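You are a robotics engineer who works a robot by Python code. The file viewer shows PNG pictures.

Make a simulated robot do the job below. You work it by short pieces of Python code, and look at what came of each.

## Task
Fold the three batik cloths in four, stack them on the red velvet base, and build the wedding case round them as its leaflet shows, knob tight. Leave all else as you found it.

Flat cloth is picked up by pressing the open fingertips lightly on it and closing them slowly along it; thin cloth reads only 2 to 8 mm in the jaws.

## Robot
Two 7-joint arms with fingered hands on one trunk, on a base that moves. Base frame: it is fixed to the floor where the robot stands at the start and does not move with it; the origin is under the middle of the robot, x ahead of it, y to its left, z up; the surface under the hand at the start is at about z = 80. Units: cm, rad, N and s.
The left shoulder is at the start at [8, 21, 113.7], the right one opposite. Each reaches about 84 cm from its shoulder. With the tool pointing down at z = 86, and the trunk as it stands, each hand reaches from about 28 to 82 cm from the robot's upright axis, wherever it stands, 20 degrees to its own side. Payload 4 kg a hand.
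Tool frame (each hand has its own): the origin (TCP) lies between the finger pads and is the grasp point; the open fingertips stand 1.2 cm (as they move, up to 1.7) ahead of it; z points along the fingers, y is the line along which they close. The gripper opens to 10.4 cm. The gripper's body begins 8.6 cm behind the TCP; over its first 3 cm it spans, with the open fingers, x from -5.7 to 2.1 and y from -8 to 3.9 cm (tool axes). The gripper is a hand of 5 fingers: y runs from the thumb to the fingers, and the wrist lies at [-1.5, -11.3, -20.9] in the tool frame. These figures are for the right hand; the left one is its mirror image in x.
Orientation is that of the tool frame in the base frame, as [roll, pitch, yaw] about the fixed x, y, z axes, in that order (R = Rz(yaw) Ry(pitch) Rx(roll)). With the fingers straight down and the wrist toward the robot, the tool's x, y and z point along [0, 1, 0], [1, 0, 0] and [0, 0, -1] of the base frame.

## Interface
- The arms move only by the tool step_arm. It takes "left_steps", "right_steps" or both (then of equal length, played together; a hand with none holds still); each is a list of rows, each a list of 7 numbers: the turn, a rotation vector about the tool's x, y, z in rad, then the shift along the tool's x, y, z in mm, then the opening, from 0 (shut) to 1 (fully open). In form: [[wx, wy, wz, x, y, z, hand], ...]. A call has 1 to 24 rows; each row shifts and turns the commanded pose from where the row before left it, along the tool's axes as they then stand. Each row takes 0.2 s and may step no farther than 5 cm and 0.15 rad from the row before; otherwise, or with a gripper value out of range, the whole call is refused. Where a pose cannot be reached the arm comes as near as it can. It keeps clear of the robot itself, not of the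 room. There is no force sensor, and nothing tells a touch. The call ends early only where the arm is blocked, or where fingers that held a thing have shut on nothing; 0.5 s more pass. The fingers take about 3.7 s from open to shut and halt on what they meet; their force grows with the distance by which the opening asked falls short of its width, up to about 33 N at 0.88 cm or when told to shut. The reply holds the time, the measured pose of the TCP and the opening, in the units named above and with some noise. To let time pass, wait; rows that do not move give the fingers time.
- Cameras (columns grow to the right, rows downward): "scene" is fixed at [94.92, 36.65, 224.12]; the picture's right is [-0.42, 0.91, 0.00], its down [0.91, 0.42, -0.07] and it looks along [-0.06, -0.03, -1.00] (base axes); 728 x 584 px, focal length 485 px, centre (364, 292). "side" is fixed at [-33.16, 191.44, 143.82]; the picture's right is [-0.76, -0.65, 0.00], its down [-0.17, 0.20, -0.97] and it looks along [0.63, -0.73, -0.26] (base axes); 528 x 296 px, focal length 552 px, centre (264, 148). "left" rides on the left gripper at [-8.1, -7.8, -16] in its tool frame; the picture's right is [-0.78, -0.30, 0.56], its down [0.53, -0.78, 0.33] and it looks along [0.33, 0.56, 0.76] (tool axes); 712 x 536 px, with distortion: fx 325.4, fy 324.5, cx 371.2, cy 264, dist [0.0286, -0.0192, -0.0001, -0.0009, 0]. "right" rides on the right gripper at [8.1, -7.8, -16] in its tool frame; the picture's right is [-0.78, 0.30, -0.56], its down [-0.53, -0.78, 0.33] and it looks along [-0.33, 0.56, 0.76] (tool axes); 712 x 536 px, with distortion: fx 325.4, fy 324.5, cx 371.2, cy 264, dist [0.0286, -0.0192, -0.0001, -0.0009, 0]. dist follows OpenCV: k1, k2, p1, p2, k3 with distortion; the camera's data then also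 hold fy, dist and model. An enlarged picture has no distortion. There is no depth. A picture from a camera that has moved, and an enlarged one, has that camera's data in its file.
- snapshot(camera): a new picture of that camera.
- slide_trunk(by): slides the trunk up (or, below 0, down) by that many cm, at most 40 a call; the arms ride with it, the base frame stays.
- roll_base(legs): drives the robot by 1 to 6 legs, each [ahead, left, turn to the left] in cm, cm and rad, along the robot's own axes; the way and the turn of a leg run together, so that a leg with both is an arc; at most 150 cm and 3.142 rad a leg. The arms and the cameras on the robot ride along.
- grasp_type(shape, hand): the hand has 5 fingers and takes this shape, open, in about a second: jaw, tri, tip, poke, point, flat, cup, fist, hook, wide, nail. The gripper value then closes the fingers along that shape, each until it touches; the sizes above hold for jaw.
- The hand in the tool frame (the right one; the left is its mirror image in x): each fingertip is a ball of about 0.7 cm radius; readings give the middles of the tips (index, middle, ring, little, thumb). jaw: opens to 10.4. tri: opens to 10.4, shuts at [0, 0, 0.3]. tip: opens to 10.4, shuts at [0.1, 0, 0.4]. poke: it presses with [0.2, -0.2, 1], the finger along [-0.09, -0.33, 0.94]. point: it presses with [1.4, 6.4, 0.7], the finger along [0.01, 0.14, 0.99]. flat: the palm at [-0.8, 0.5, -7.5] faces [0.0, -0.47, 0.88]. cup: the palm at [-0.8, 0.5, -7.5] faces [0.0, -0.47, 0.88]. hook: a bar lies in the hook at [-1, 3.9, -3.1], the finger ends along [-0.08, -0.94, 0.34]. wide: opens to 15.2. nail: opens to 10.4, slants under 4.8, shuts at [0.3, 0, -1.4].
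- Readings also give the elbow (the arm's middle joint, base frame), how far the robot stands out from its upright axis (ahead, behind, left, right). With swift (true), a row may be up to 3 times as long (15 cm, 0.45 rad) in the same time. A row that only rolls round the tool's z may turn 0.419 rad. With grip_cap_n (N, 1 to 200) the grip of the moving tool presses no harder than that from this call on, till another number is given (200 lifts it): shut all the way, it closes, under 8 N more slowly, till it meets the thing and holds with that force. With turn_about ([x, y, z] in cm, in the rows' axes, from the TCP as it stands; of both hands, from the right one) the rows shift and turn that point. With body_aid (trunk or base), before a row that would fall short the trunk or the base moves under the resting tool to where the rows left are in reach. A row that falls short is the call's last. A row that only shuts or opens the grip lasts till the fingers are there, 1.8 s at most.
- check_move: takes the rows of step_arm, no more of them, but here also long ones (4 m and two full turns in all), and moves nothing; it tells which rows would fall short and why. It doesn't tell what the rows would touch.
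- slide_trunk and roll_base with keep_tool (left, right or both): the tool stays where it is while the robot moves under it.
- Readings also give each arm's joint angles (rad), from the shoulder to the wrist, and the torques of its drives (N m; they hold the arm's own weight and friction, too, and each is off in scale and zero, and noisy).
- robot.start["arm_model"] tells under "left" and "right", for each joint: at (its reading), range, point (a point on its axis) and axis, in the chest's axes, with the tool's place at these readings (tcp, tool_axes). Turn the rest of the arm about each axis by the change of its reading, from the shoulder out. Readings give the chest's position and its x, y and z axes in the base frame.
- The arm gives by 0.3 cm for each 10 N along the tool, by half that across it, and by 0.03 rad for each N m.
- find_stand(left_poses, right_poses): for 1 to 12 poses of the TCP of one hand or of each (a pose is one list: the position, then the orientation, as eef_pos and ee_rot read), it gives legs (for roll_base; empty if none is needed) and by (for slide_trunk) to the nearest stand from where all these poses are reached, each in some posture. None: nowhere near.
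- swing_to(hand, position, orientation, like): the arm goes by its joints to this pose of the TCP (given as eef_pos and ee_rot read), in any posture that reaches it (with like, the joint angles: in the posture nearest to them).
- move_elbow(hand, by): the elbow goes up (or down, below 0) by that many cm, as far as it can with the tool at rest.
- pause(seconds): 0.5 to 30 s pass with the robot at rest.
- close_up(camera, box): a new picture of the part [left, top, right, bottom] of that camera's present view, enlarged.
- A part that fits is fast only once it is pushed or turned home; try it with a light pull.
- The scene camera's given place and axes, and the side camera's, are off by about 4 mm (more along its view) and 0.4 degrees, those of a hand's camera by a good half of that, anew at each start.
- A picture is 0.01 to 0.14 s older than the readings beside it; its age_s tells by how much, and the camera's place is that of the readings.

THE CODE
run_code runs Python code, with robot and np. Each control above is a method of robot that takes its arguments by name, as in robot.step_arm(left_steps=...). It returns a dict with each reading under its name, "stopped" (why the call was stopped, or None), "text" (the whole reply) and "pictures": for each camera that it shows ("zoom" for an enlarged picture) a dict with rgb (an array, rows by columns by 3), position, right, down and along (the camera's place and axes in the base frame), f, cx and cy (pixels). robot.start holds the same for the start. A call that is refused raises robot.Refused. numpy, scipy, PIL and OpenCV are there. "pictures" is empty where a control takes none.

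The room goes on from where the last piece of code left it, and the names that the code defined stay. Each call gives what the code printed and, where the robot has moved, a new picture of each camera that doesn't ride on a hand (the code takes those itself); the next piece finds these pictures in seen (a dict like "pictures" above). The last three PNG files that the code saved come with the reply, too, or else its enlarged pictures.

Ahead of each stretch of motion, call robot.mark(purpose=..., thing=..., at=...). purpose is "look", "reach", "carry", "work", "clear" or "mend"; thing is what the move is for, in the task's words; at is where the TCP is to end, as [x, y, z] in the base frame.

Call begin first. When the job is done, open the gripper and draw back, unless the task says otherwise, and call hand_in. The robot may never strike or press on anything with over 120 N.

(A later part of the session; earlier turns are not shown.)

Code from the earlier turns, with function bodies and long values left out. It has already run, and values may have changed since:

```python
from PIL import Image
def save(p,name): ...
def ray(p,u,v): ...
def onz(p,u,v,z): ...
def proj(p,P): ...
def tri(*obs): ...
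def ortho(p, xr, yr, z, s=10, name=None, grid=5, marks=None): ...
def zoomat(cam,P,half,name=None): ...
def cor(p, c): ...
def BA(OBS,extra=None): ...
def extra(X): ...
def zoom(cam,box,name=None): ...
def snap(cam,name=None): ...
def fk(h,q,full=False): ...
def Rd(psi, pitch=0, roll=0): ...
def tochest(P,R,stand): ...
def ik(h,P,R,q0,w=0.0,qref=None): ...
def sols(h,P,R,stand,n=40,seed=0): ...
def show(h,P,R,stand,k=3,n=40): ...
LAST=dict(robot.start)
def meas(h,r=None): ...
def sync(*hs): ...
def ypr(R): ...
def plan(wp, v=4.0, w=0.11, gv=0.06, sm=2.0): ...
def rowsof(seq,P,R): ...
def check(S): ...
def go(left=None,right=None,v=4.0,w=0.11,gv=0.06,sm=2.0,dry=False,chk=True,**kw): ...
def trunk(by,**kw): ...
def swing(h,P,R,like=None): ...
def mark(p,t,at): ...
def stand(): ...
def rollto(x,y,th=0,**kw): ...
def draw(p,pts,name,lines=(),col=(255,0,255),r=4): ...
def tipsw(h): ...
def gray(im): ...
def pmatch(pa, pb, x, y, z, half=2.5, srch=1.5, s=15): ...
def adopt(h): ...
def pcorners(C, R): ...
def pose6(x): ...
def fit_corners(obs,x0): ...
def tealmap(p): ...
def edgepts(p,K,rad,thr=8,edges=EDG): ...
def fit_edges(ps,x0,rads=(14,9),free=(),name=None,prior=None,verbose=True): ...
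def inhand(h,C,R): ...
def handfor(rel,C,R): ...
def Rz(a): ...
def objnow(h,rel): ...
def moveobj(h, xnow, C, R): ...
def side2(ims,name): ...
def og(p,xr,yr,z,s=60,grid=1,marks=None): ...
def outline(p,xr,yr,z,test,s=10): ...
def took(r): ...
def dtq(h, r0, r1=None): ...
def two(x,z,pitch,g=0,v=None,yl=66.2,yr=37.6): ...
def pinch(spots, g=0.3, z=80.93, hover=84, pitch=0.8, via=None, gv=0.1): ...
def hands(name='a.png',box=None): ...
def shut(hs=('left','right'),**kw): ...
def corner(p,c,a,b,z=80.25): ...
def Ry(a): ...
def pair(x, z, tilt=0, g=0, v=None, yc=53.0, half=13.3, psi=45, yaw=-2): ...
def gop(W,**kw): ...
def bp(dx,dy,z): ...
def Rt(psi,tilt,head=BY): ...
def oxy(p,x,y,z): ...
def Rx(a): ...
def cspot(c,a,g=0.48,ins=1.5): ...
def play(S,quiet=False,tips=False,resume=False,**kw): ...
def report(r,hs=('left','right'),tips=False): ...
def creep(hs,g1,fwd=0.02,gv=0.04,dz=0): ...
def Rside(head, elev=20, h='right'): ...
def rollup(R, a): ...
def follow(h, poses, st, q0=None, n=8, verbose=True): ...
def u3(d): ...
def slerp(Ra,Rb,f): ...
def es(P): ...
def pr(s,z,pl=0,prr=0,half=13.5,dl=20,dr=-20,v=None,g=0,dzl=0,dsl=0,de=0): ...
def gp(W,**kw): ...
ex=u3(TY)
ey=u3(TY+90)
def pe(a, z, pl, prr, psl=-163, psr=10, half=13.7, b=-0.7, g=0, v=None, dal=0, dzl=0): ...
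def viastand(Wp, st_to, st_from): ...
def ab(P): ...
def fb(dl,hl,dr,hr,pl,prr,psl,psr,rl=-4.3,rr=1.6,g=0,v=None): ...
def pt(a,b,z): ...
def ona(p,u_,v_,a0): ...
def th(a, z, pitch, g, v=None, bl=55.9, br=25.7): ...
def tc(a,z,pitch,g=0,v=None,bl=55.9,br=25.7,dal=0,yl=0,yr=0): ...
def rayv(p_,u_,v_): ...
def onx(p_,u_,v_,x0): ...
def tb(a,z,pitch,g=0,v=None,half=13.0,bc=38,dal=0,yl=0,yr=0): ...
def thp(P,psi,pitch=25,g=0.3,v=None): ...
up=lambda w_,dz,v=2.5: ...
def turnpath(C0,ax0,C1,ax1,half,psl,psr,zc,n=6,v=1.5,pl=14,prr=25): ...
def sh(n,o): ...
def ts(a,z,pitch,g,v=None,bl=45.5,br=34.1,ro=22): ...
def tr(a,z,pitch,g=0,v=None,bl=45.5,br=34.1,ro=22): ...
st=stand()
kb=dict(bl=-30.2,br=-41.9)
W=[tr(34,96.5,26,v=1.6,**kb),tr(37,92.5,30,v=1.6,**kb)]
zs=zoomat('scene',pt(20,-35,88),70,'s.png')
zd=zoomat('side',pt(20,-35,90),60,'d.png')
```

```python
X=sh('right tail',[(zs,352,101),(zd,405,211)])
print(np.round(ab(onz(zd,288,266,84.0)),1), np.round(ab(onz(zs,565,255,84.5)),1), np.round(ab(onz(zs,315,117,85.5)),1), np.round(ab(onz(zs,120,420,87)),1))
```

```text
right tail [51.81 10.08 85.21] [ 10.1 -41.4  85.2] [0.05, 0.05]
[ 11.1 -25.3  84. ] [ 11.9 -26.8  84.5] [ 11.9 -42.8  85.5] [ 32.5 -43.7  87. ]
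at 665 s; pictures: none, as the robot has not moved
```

```python
def trd(a,z,pitch,g=0,v=None,bl=-28,br=-39.7,dal=0,dzl=0,ro=22):
    exx=(g,) if v is None else (g,v)
    return (pt(a+dal,bl,z+dzl),Rd(-3.4,pitch,-ro))+exx,(pt(a,br,z),Rd(-3.4,pitch,ro))+exx
W=[trd(35,90.6,38,v=1.2,bl=-30,br=-41.7),trd(30,90.3,46,v=1.5,bl=-29.6,br=-41.3,dal=.2),trd(22,90.3,52,v=1.5,bl=-28.8,br=-40.5,dal=.6),trd(16,90.2,54,v=1.5,bl=-28.3,br=-40,dal=.9,dzl=-.5)]
gp(W,sm=1)
zs=zoomat('scene',pt(20,-35,88),70,'s.png'); zd=zoomat('side',pt(20,-35,90),60,'d.png'); hands('a.png')
print(np.round(LAST['left_joint angles'],2),np.round(LAST['right_joint angles'],2),LAST['left_elbow'],LAST['right_elbow'])
```

```text
l t670 [59.52 22.66 89.74] ypr [ -3.39 -53.98 -21.99] err [ 0.11 -0.08  0.04] w 0.0 q [ 1.   0.2 -1.3  1.4  0.3  0.2  0.1]
r t670 [57.83 11.06 90.15] ypr [ -3.43 -53.68  22.03] err [ 0.01 -0.06 -0.05] w 0.0 q [ 0.4  0.1 -0.8  1.4  0.3  0.1  0. ]
[ 0.98  0.21 -1.33  1.39  0.29  0.18  0.14] [ 0.44  0.1  -0.79  1.4   0.27  0.15  0.02] [10.3, 44.7, 93.6] [6.3, -5.1, 93.1]
at 672 s; pictures: scene, side, s.png, d.png, a.png
```

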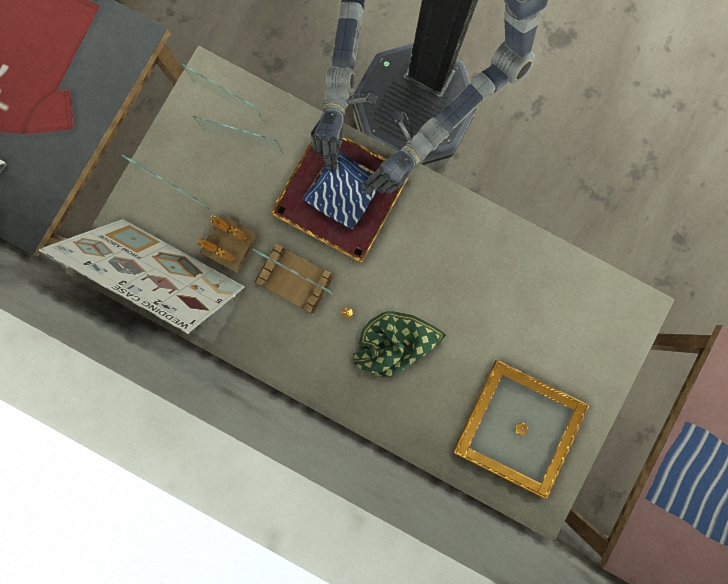

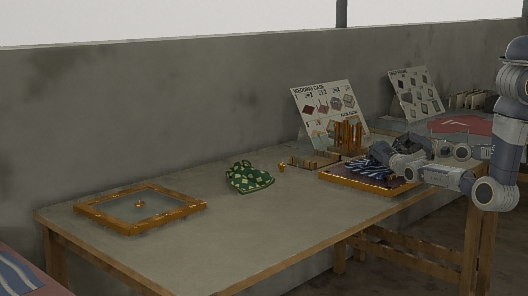

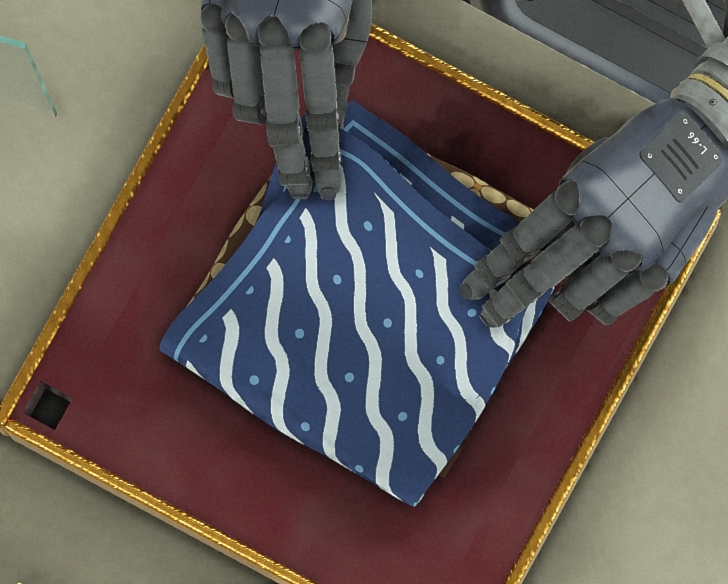

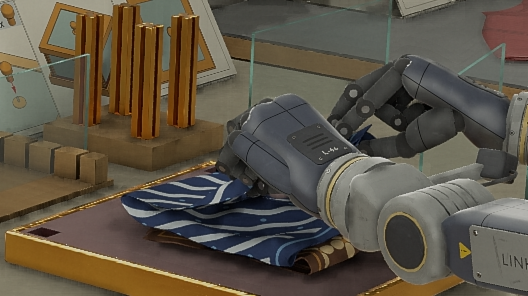

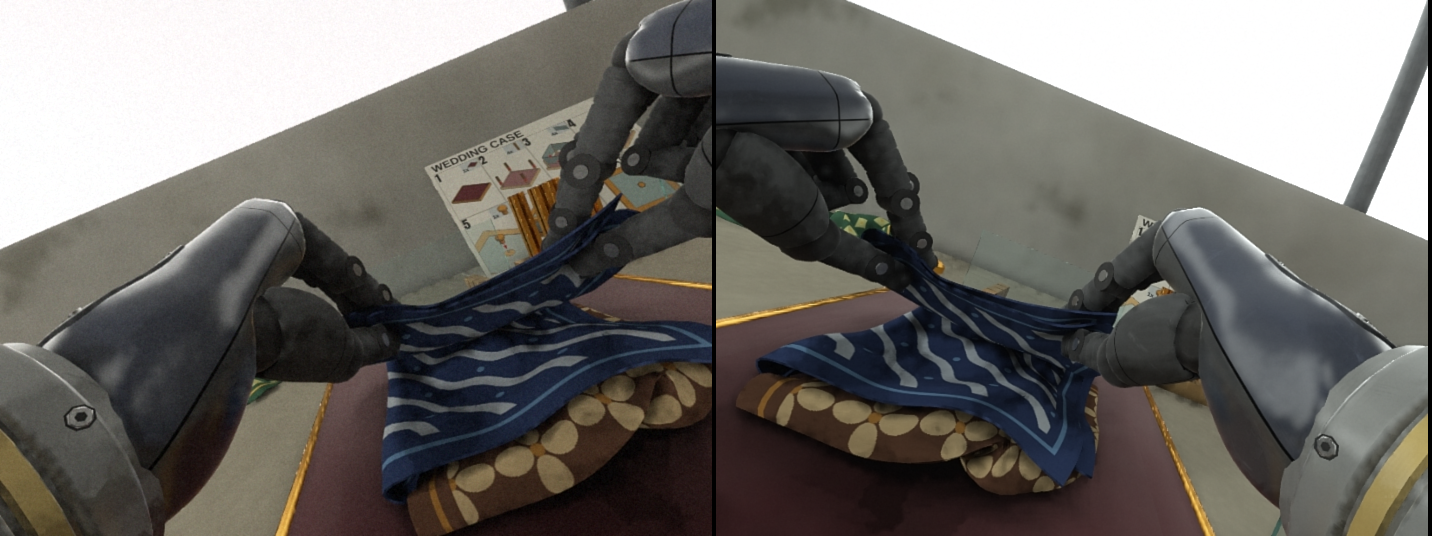

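```python
pl=snap('left'); pr=snap('right')
for u,v,z in [(342,150,91),(420,200,89.6),(490,250,90.3)]: print('held',np.round(ab(onz(zs,u,v,z)),1))
sh('tailR',[(zs,352,101),(pr,1061-716,486)])
sh('tailL',[(zd,288,266),(pl,385,490),(pr,757-716,362)])
sh('foldL',[(zs,414,507),(zd,121,198)])
print(np.round(ab(onz(zs,160,348,86)),1))
sh('dot near L',[(pl,446,415),(pr,835-716,366)]) if False else None
sh('stripe end',[(pl,440,430),(pr,857-716,357)])
sh('stripe end2',[(pl,520,390),(pr,916-716,386)])
sh('stripe end3',[(pl,585,357),(pr,980-716,391)])
```

```text
held [ 14.4 -39.4  91. ]
held [ 14.4 -34.6  89.6]
held [ 15.2 -29.8  90.3]
tailR [51.72 10.05 85.05] [ 10.  -41.4  85. ] [0.03, 0.03]
tailL [54.64 24.88 83.79] [ 12.  -26.4  83.8] [0.3, 0.13, 0.18]
foldL [71.27 23.05 85.51] [ 28.7 -27.3  85.5] [0.03, 0.03]
[ 27.7 -43.9  86. ]
stripe end [56.57 21.63 84.48] [ 14.1 -29.6  84.5] [0.2, 0.2]
stripe end2 [54.81 17.73 85.42] [ 12.6 -33.6  85.4] [0.13, 0.13]
stripe end3 [54.3  14.78 86.2 ] [ 12.3 -36.6  86.2] [0.1, 0.1]
at 675 s; pictures: none, as the robot has not moved
```

```python
kk=dict(bl=-28.2,br=-39.9,dal=1.1,dzl=-1.5)
gp([trd(13.4,88.7,56,v=0.8,**kk)],sm=1)
mark('clear','blue batik cloth',pt(5,-34,90))
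gp([trd(13.7,89.4,56,.18,v=0.5,**kk)],sm=0,gv=0.05)
zs0=zoomat('scene',pt(20,-35,88),70,'s0.png')
gp([trd(9.5,89.3,56,.2,v=0.8,**kk),trd(5,90.5,56,.2,v=1.5,**kk)],sm=1)
zs=zoomat('scene',pt(20,-35,88),70,'s.png'); hands('a.png')
```

```text
l t679 [57.11 22.92 87.26] ypr [ -3.41 -56.21 -22.02] err [ 0.09 -0.07  0.06] w 0.0 q [ 1.3  0.2 -1.7  1.3  0.2  0.3  0.2]
r t679 [55.16 11.34 88.69] ypr [ -3.72 -55.8   22.31] err [-0.07 -0.03 -0.01] w 0.0 q [ 0.6 -0.  -0.9  1.4 -0.1  0.3  0.3]
l t681 [57.47 22.92 87.92] ypr [ -3.43 -56.11 -21.95] err [ 0.15 -0.05  0.02] w 1.84 q [ 1.3  0.2 -1.6  1.4  0.2  0.3  0.2]
r t681 [55.53 11.28 89.37] ypr [ -3.7  -55.82  22.21] err [ 0.   -0.07 -0.03] w 2.0 q [ 0.6  0.  -0.9  1.4 -0.   0.2  0.2]
l t683 [48.73 23.46 89.03] ypr [ -3.42 -56.18 -21.89] err [ 0.09 -0.03  0.03] w 2.0 q [ 1.9  0.4 -2.5  1.6  0.9  0.5 -0.4]
r t683 [46.77 11.81 90.45] ypr [ -3.7  -55.82  22.21] err [-0.07 -0.06 -0.05] w 2.16 q [ 0.3 -0.3 -0.5  1.7 -0.6  0.3  0.6]
at 683 s; pictures: scene, side, s0.png, s.png, a.png
```

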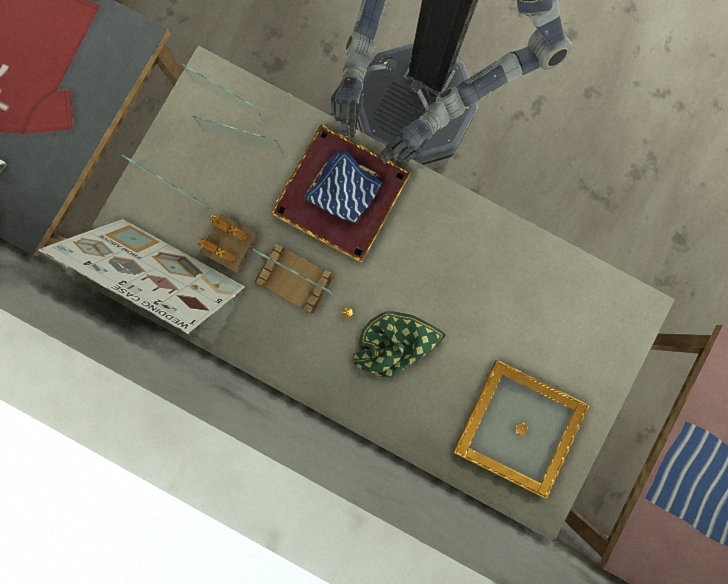

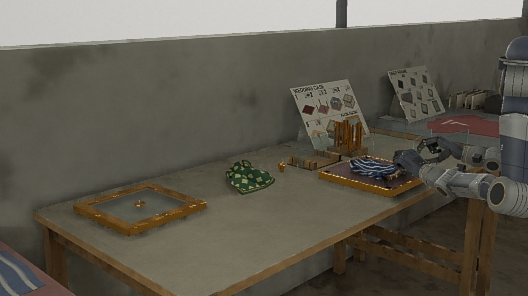

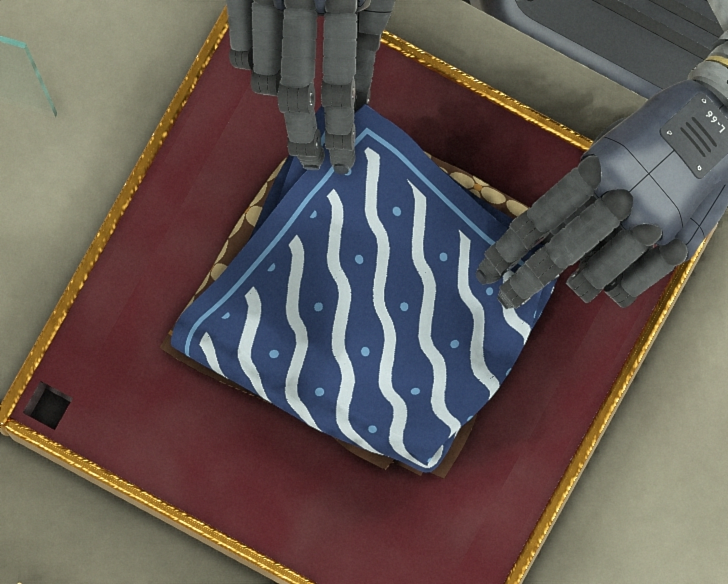

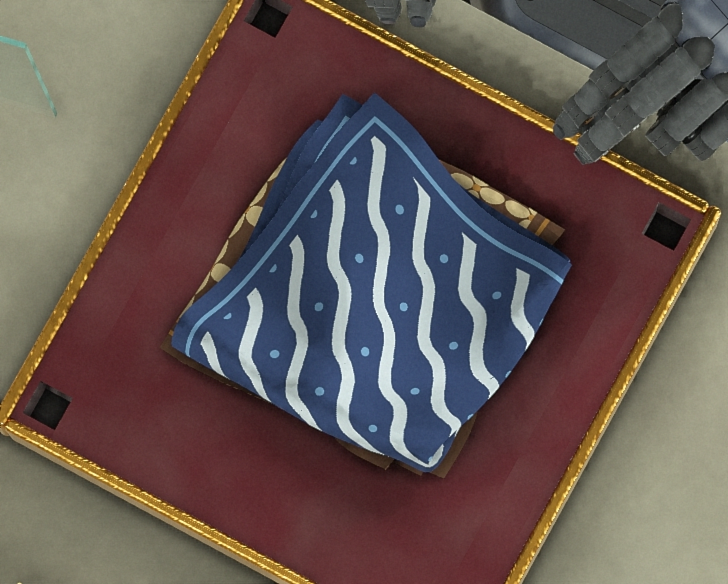

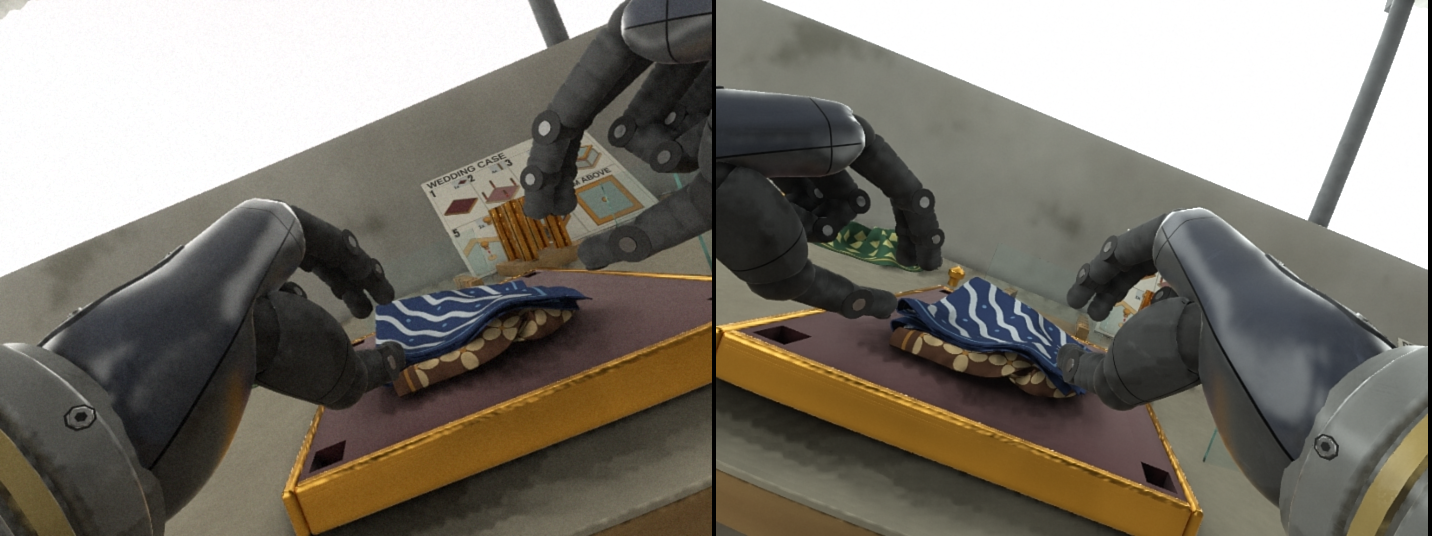

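```python
zs=zoomat('scene',[97,49,82],60,'s.png'); zd=zoomat('side',[97,49,82],44,'d.png')
im=og(zs,(82,112),(32,66),81.5,24,True); Image.fromarray(im).save('o.png')
```

```text
at 683 s; pictures: s.png, d.png, o.png
```

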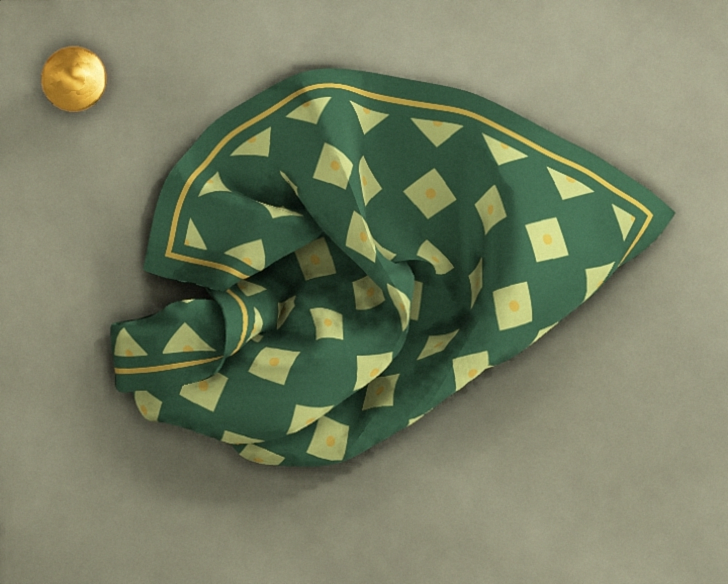

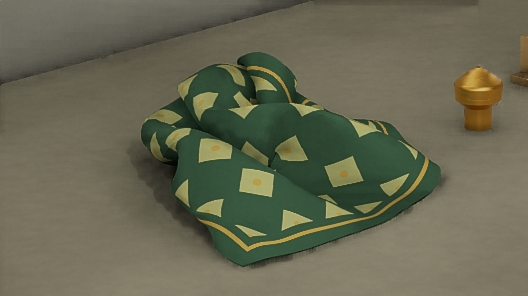

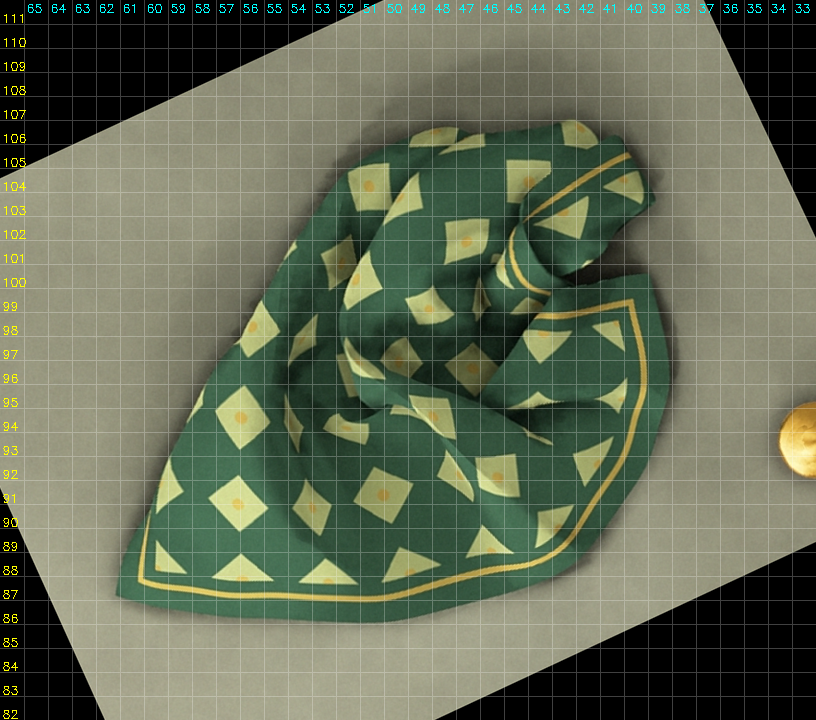

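```python
PA=np.array([89.7,58.0,80.75]); PB=np.array([97.9,41.6,80.75])
stG=(24,56,-3.4,123)
hl=thp(PA+[0,0,15],-8,25); hr=thp(PB+[0,0,15],3,25)
st=stand()
wl=viastand(hl,stG,st); wr=viastand(hr,stG,st)
print(wl[0],wr[0])
m1=trd(7,96,45,.3,bl=-26,br=-43,ro=14)
print(go(left=[m1[0],wl],right=[m1[1],wr],dry=True))
ql=[0.3,0.6,-0.7,1.3,0.3,-0.8,0.5]
follow('left',[hl[:2],thp(PA,-8,25)[:2],thp(pt(43,26.9,80.75),-3.4,25)[:2]],stG,q0=ql)
follow('right',[hr[:2],thp(PB,3,25)[:2],thp(pt(43,-0.9,80.75),-3.4,25)[:2]],stG,q0=ql)
print(ab(PA),ab(PB),ab(np.array([24,56,0.])))
```

```text
[66.44 19.88 96.97] [74.58  3.82 96.97]
11 rows left hand would fall short: row 7, 8, 9, 10, 11 (row 7: joint 5 at its end (1 is at the shoulder); short by 1.1 cm and 0.035 rad; another posture of the arm reaches the last pose; with body_aid the robot looks for a place from which the rows are in reach)
left fingertips at the last pose, as now bent (base frame): [[68.1, 18.7, 97.4], [68.3, 20.4, 97.4], [63.9, 22.7, 101.7], [63.7, 23.8, 102.3], [64.9, 20.0, 95.9]]
right fingertips at the last pose, as now bent (base frame): [[76.3, 4.7, 97.2], [76.4, 3.0, 97.3], [71.8, 1.1, 101.6], [71.4, 0.0, 102.2], [73.1, 3.7, 95.9]]
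False
l [91.6 57.7 97. ] err 0.00 margin 1.03 (j6) [ 0.2  0.7 -0.7  1.4 -0.1 -1.   0.6]
l [91.6 57.7 82. ] err 0.00 margin 1.00 (j4) [ 0.1  0.6 -0.8  1.  -0.4 -0.6  0.9]
l [90.7 76.2 82. ] err 0.00 margin 1.17 (j1) [ 0.7  0.5 -0.9  1.2  0.1 -0.5  0.3]
r [99.8 41.7 97. ] err 0.00 margin 0.90 (j4) [ 0.2  1.  -0.7  0.9  0.2 -0.7  0.5]
r [99.8 41.7 82. ] err 0.00 margin 0.47 (j4) [ 0.   0.9 -0.7  0.5 -0.1 -0.3  0.7]
r [89.  48.4 82. ] err 0.00 margin 1.05 (j4) [-0.   0.5 -0.6  1.1 -0.6 -0.7  1. ]
[45.   8.7 80.8] [54.2 -7.2 80.8] [-20.4   2.8   0. ]
at 683 s; pictures: scene, side
```

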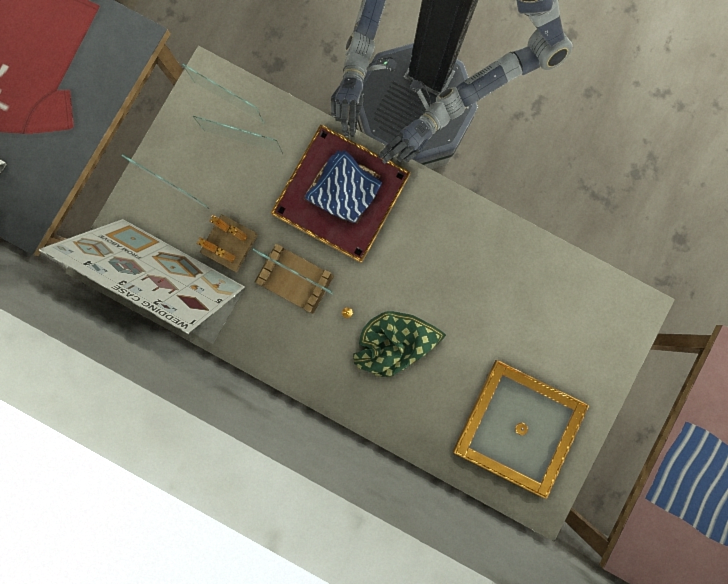

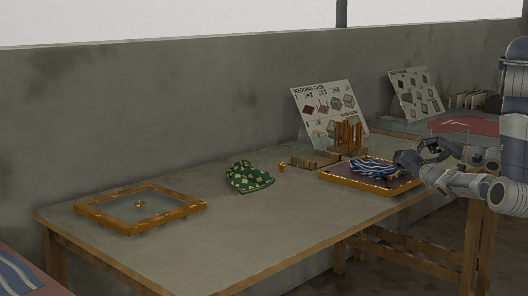

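```python
def tryp(l,r):
    S=plan({'left':l,'right':r}); ok,t=check(S); print(len(S['left']),ok,t.split('\n')[0][:150]); return ok
for a_,z_,p_,ro_ in [(9,95,56,22),(12,95,50,22),(14,96,40,22),(8,97,30,22),(8,97,40,5)]:
    m1=trd(a_,z_,p_,.3,bl=-27,br=-42,ro=ro_)
    tryp([m1[0],wl],[m1[1],wr])
```

```text
10 False left hand would fall short: row 7, 8, 9, 10 (row 7: joint 5 at its end (1 is at the shoulder); short by 0.9 cm and 0.035 rad; another posture of the a
10 False left hand would fall short: row 7, 8, 9, 10 (row 7: joint 5 at its end (1 is at the shoulder); short by 1.4 cm and 0.07 rad; another posture of the ar
10 False left hand would fall short: row 6, 7, 8, 9, 10 (row 6: joint 5 at its end (1 is at the shoulder); short by 1.0 cm and 0.035 rad; another posture of th
13 False left hand would fall short: row 6, 7, 8, 9, 10, 11, 12 (row 6: joint 5 at its end (1 is at the shoulder); short by 0.4 cm and 0.017 rad; another postu
13 True every row is in reach
at 683 s; pictures: scene, side
```

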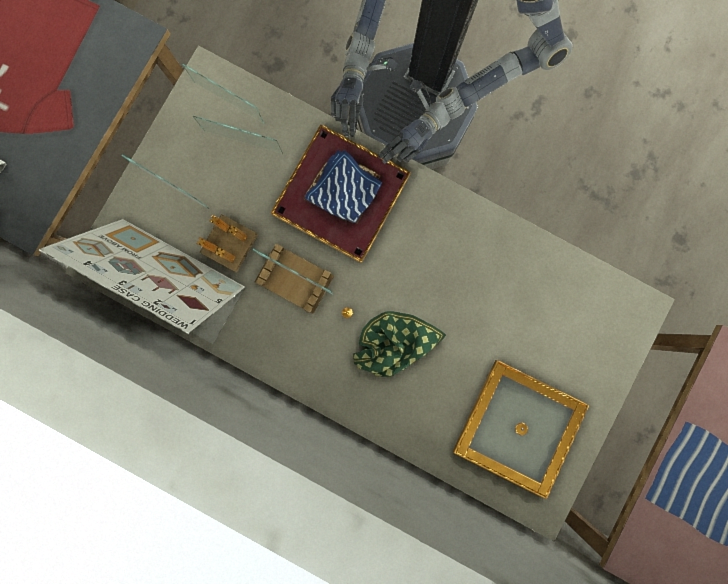

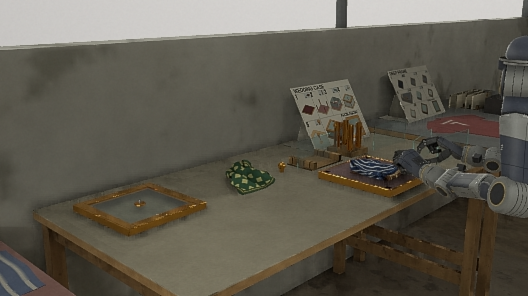

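```python
m1=trd(8,97,40,.3,bl=-23,br=-44,ro=5)
if not tryp([m1[0],wl],[m1[1],wr]):
    for ro_ in [0,-4]:
        m1=trd(8,97,40,.3,bl=-22,br=-45,ro=ro_)
        if tryp([m1[0],wl],[m1[1],wr]): break
mark('reach','green batik cloth',(PA+PB)/2)
go(left=[m1[0],wl],right=[m1[1],wr])
print(LAST['left_elbow'],LAST['right_elbow'])
```

```text
13 True every row is in reach
l t688 [66.52 19.75 96.98] ypr [ -8.19 -24.9   -0.13] err [ 0.08 -0.13  0.01] w 3.04 q [-0.5  0.6  0.3  1.4  2.9  0.9 -3. ]
r t688 [74.59  3.65 96.96] ypr [  2.59 -25.01   0.13] err [ 0.01 -0.17 -0.01] w 3.16 q [ 0.   0.9 -0.4  1.   0.1 -0.7  0.3]
[21.6, 30.5, 97.4] [27.4, -5.9, 102.5]
at 688 s; pictures: scene, side
```

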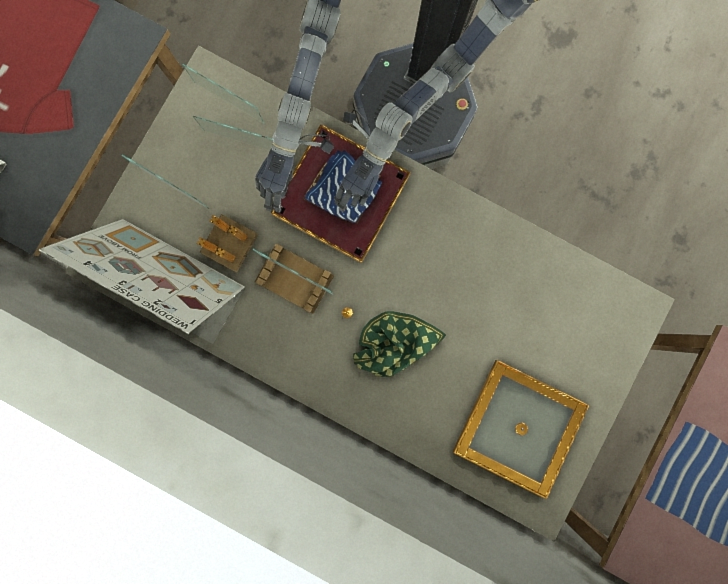

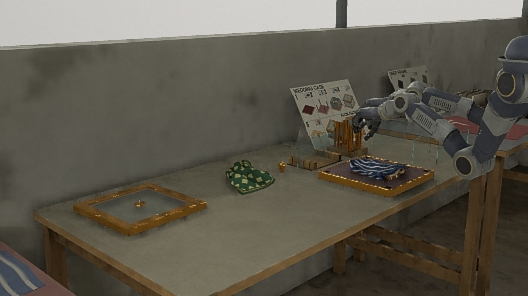

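```python
rollto(24,56,-3.65)
hl=thp(PA+[-1,1.5,13],-8,25)
swing('left',hl[0],hl[1],like=[0.3,0.7,-0.7,1.3,-0.1,-0.9,0.6])
hands('a.png'); print(LAST['left_elbow'],LAST['right_elbow'])
```

```text
base [ 24.14  55.49  -3.38 123.03] None
l t696 [90.61 59.28 94.93] ypr [ -7.9  -24.9   -0.13] err [-0.02  0.05 -0.04] w 3.04 q [ 0.2  0.6 -0.7  1.4 -0.1 -0.9  0.6]
[49.1, 79.8, 97.7] [52.5, 31.4, 102.4]
at 696 s; pictures: scene, side, a.png
```

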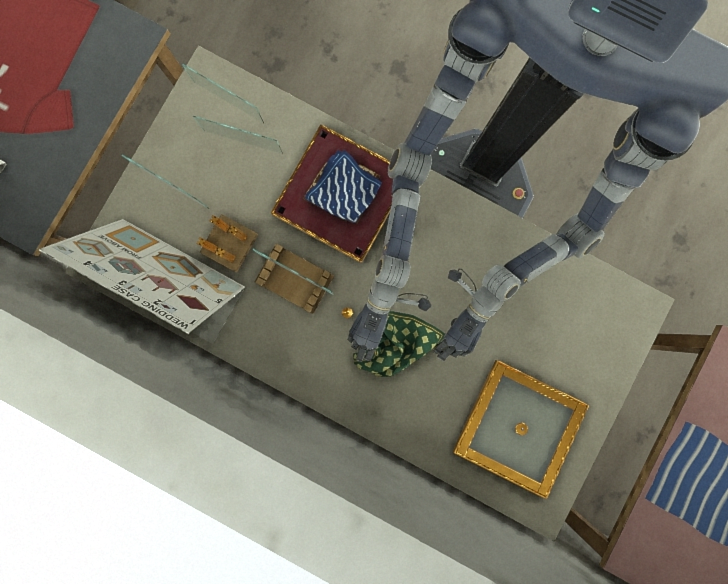

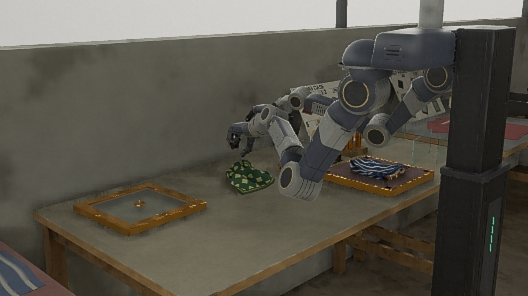

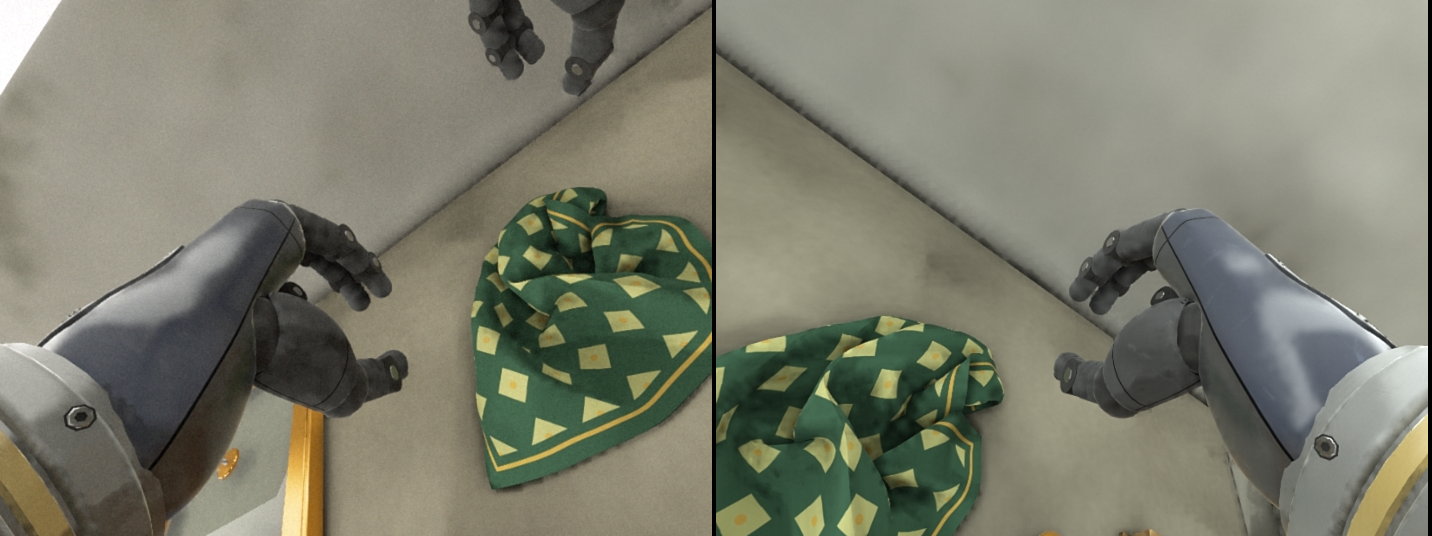

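```python
zl=zoom('left',[520,170,712,315],'l.png'); zr=zoom('right',[120,350,340,516],'r.png')
```

```text
at 696 s; pictures: l.png, r.png
```

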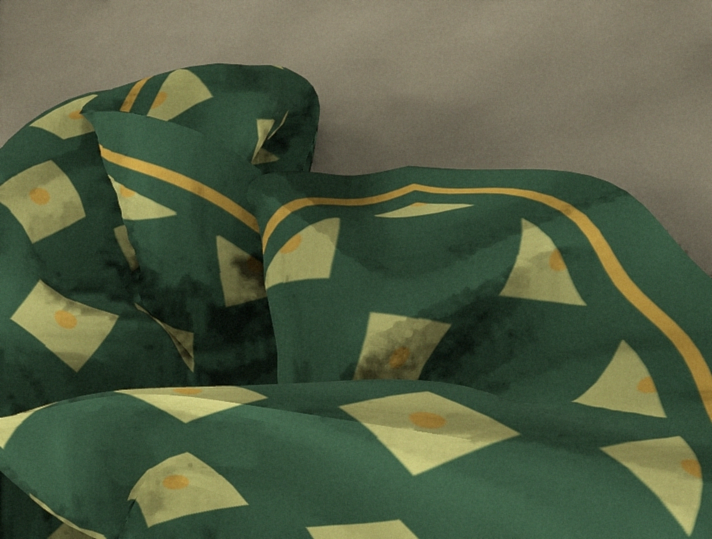

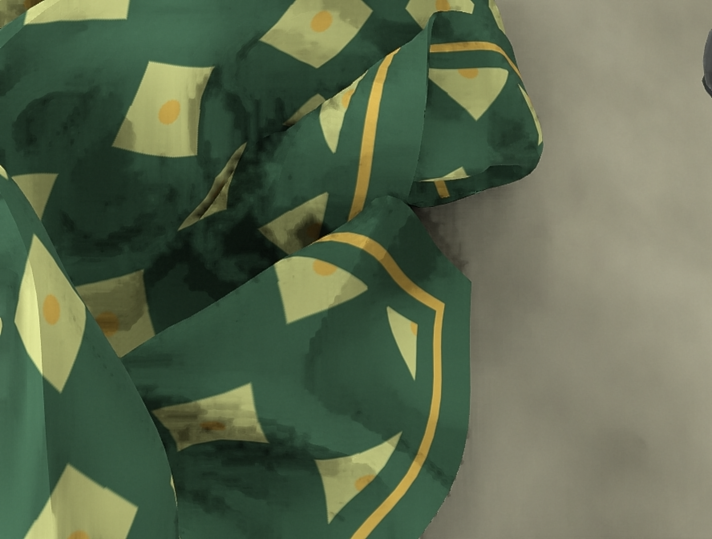

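```python
sh('B',[(zl,411,166),(zr,471,281),(zs,144,270)])
sh('B line',[(zl,414,187),(zr,441,307),(zs,169,254)])
sh('tri side',[(zl,290,245),(zr,324,268),(zs,251,258)])
sh('tri side tip',[(zl,331,277),(zr,287,323),(zs,263,239)])
sh('tri AB',[(zl,557,258),(zr,372,480),(zs,213,183)])
sh('tri AB tip',[(zl,500,296),(zr,316,460),(zs,233,192)])
sh('corner tri',[(zl,375,215),(zr,387,307),(zs,207,250)])
sh('corner tri2',[(zl,474,205),(zr,415,380),(zs,190,218)])
sh('diam',[(zl,400,356),(zr,210,425),(zs,285,210)])
pl=snap('left'); sh('A',[(pl,492,490),(zs,676,213)]); sh('A tri',[(pl,515,452),(zs,612,204)]); sh('A dia',[(pl,514,385),(zs,547,239)])
```

```text
B [100.63  38.97  80.32] [57.1 -9.6 80.3] [0.09, 0.06, 0.09]
B line [99.4  39.74 80.97] [55.8 -8.9 81. ] [0.06, 0.07, 0.08]
tri side [97.89 43.35 83.27] [54.1 -5.4 83.3] [0.07, 0.12, 0.06]
tri side tip [96.79 43.46 82.94] [53.  -5.4 82.9] [0.09, 0.08, 0.11]
tri AB [95.34 40.12 81.43] [51.7 -8.8 81.4] [0.12, 0.16, 0.19]
tri AB tip [95.38 41.29 81.25] [51.7 -7.6 81.3] [0.06, 0.08, 0.07]
corner tri [98.41 41.3  81.97] [54.7 -7.5 82. ] [0.06, 0.05, 0.09]
corner tri2 [97.38 39.93 81.64] [53.8 -8.9 81.6] [0.05, 0.05, 0.07]
diam [95.04 43.79 81.88] [51.2 -5.2 81.9] [0.16, 0.1, 0.21]
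A [87.12 61.57 79.68] [42.2 12.1 79.7] [0.0, 0.0]
A tri [88.09 58.5  80.62] [43.4  9.1 80.6] [0.11, 0.11]
A dia [91.04 55.93 82.6 ] [46.5  6.7 82.6] [0.03, 0.03]
at 696 s; pictures: none, as the robot has not moved
```

```python
PA=np.array([89.3,58.7,80.75]); PB=np.array([97.9,40.7,80.75]); g_=0.14
W=[(thp(PA+[0,0,5],-8,25,g_,3),thp(PB+[0,0,5],3,25,g_,3)),(thp(PA,-8,25,g_,0.9),thp(PB,3,25,g_,0.9))]
gp(W,sm=1,tips=True)
hands('a.png'); zs=zoomat('scene',[95,49,82],60,'s.png')
```

```text
l t698 [90.4  58.52 81.78] ypr [ -7.9  -25.01  -0.13] err [-0.08 -0.01  0.16] w 1.44 q [ 0.1  0.5 -0.7  1.1 -0.4 -0.6  0.8]
   tips [-0.87, 1.35, 0.4] [0.89, 1.39, 0.44] [0.08, -1.4, 0.17]
r t698 [99.08 40.8  81.89] ypr [  2.88 -25.3    0.  ] err [-0.01  0.04  0.27] w 1.44 q [-0.   0.8 -0.3  0.6 -0.1 -0.3  0.4]
   tips [0.83, 1.37, 0.43] [-0.9, 1.42, 0.37] [0.02, -1.3, 0.3]
at 698 s; pictures: scene, side, a.png, s.png
```

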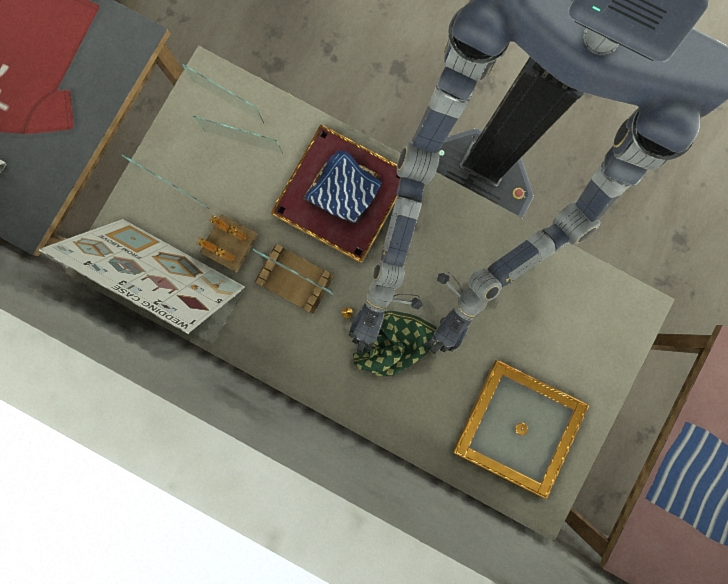

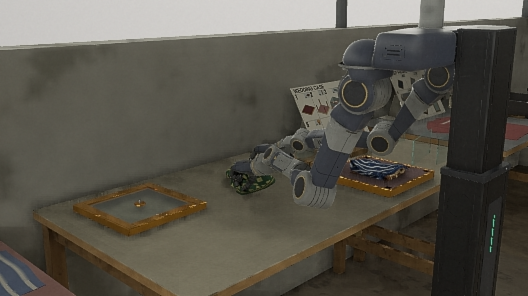

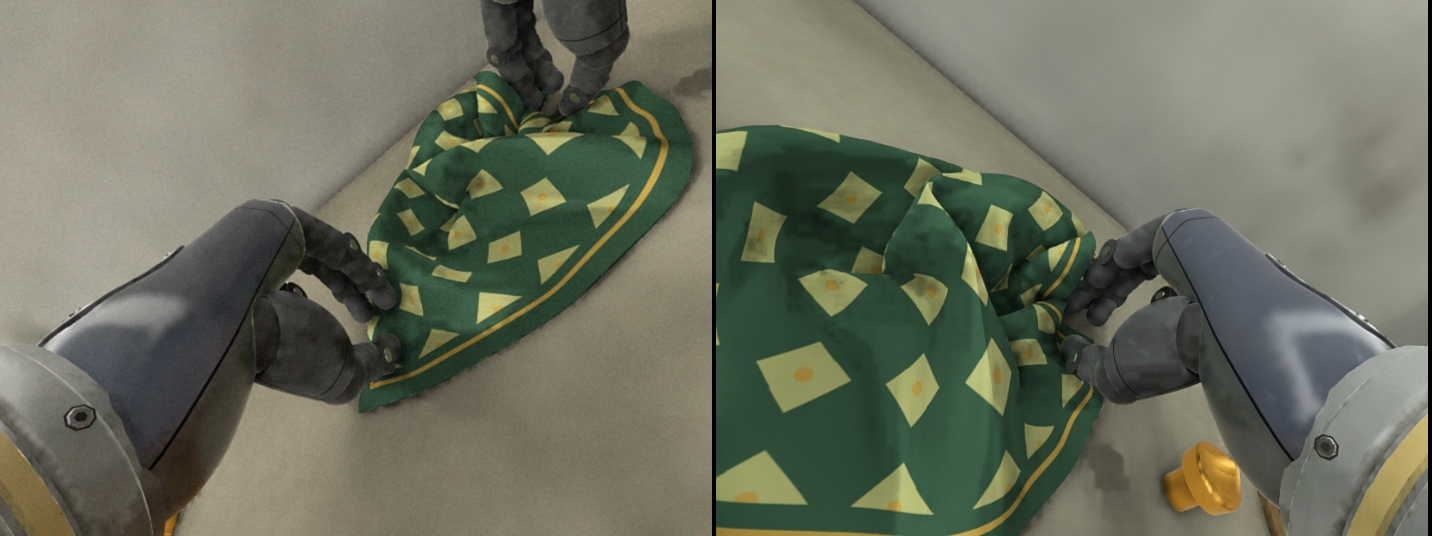

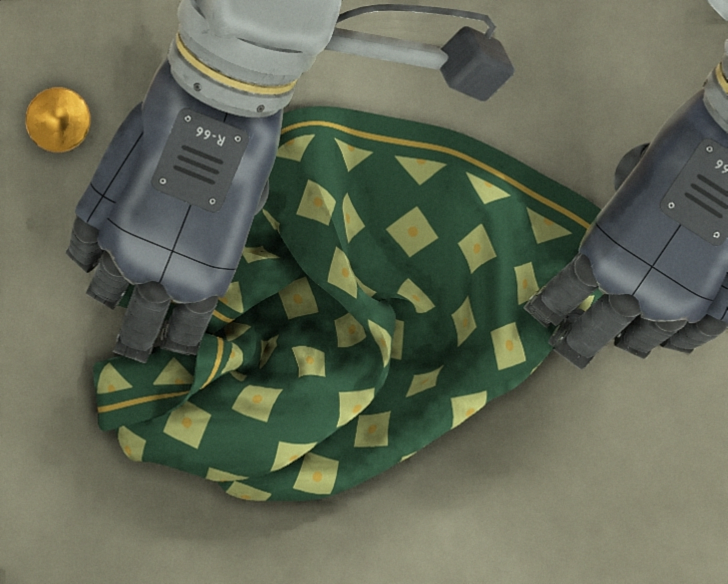

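```python
zc=80.75
def tp2(al,bl,ar,br,v=1.5,z=zc,pl_=-6,pr_=0,g=0.14): return (thp(pt(al,bl,z),pl_,25,g,v),thp(pt(ar,br,z),pr_,25,g,v))
W=[tp2(41.8,17,53.5,-7.7,1.3,pl_=-8,pr_=3),tp2(40.5,20,47,-7.2,1.5,pl_=-6,pr_=0),tp2(39,21.5,39,-6.7,1.5,pl_=-3.4,pr_=-3.4)]
mark('work','green batik cloth',pt(3,15,81))
gp(W,sm=1,tips=True)
hands('a.png'); zs=zoomat('scene',[90,56,82],80,'s.png')
```

```text
l t702 [85.57 71.1  81.69] ypr [ -3.4  -24.73  -0.19] err [-0.07  0.04  0.07] w 0.88 q [ 0.6  0.2 -0.8  1.4 -0.1 -0.5  0.3]
   tips [-0.88, 0.99, 0.38] [0.86, 0.98, 0.44] [-0.11, -1.08, 0.23]
r t702 [84.06 42.95 82.03] ypr [ -3.   -25.42  -0.19] err [0.11 0.04 0.41] w 1.48 q [-0.1  0.2 -0.2  1.4 -0.5 -0.6  0.6]
   tips [0.83, 1.37, 0.43] [-0.9, 1.42, 0.37] [0.01, -1.5, 0.28]
at 702 s; pictures: scene, side, a.png, s.png
```

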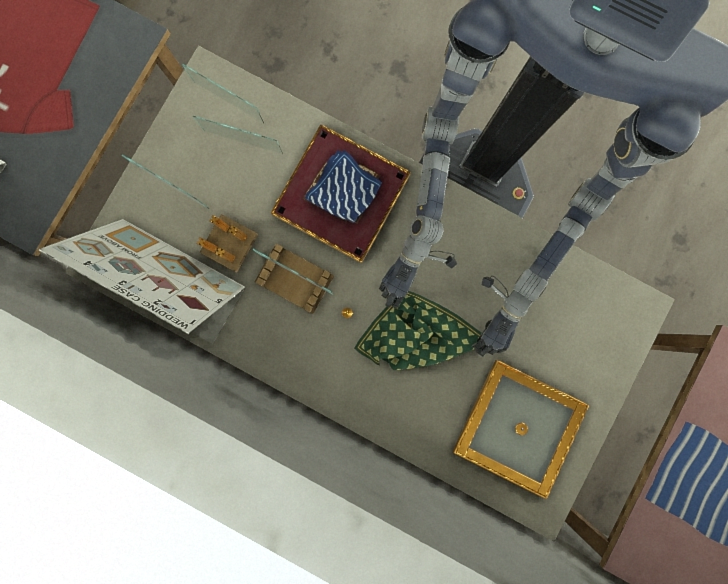

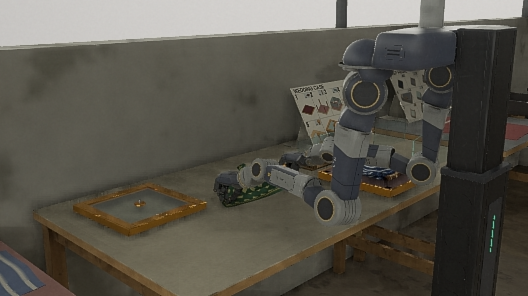

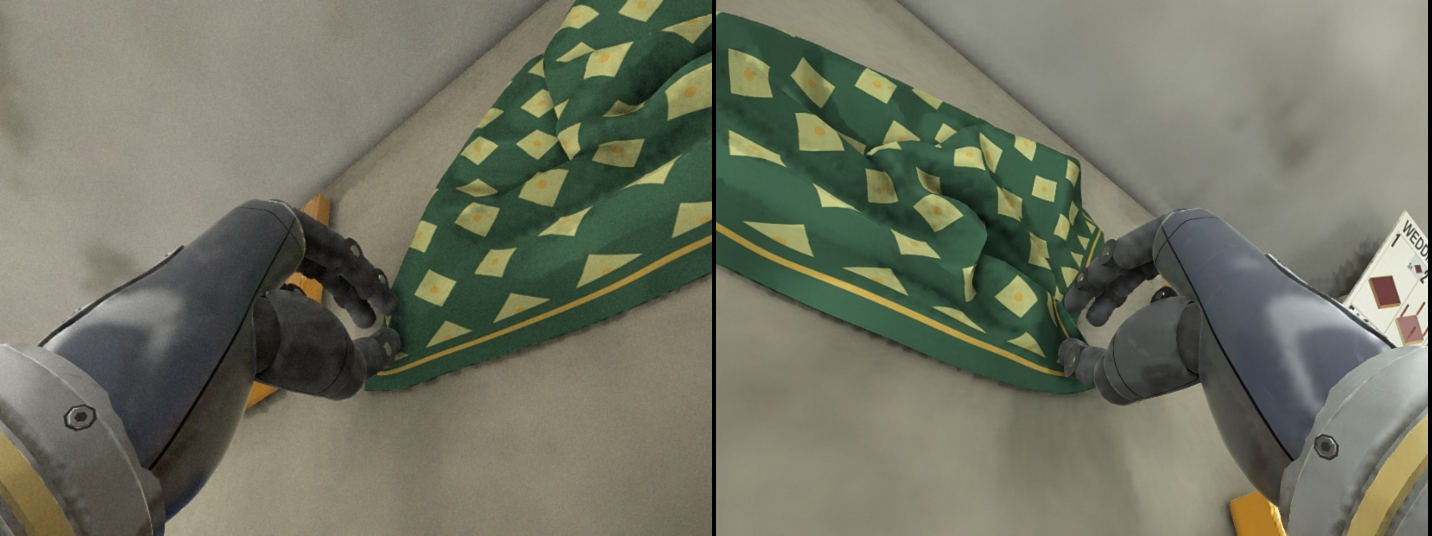

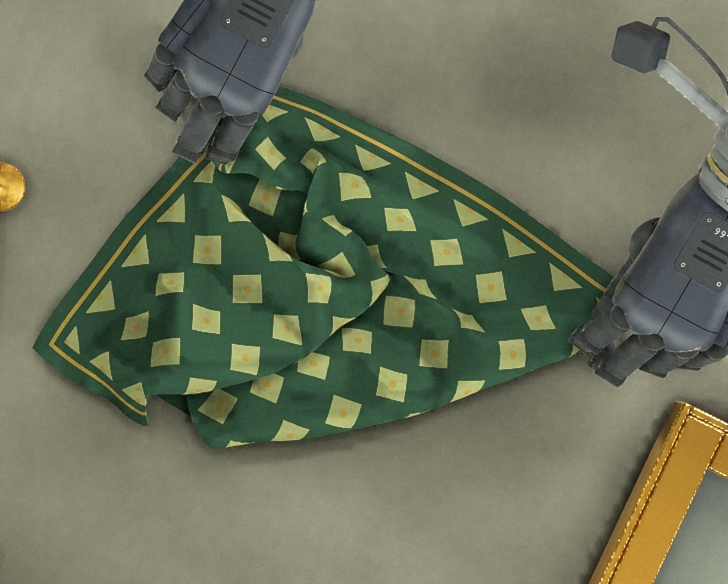

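```python
st=stand(); S0=np.array([st[0],st[1],0]); T_=S0-34.5*ex+8*ey
rollto(T_[0],T_[1],st[2])
for h in ['left','right']: print(h,np.round(ab(np.array(tipsw(h))[-1]),2))
hands('a.png'); zs=zoomat('scene',pt(12,15,82),90,'s.png')
```

```text
base [-10.14  65.36  -3.2  123.08] None
left [ 4.4 29.5 81.1]
right [ 4.4  1.2 81.1]
at 705 s; pictures: scene, side, a.png, s.png
```

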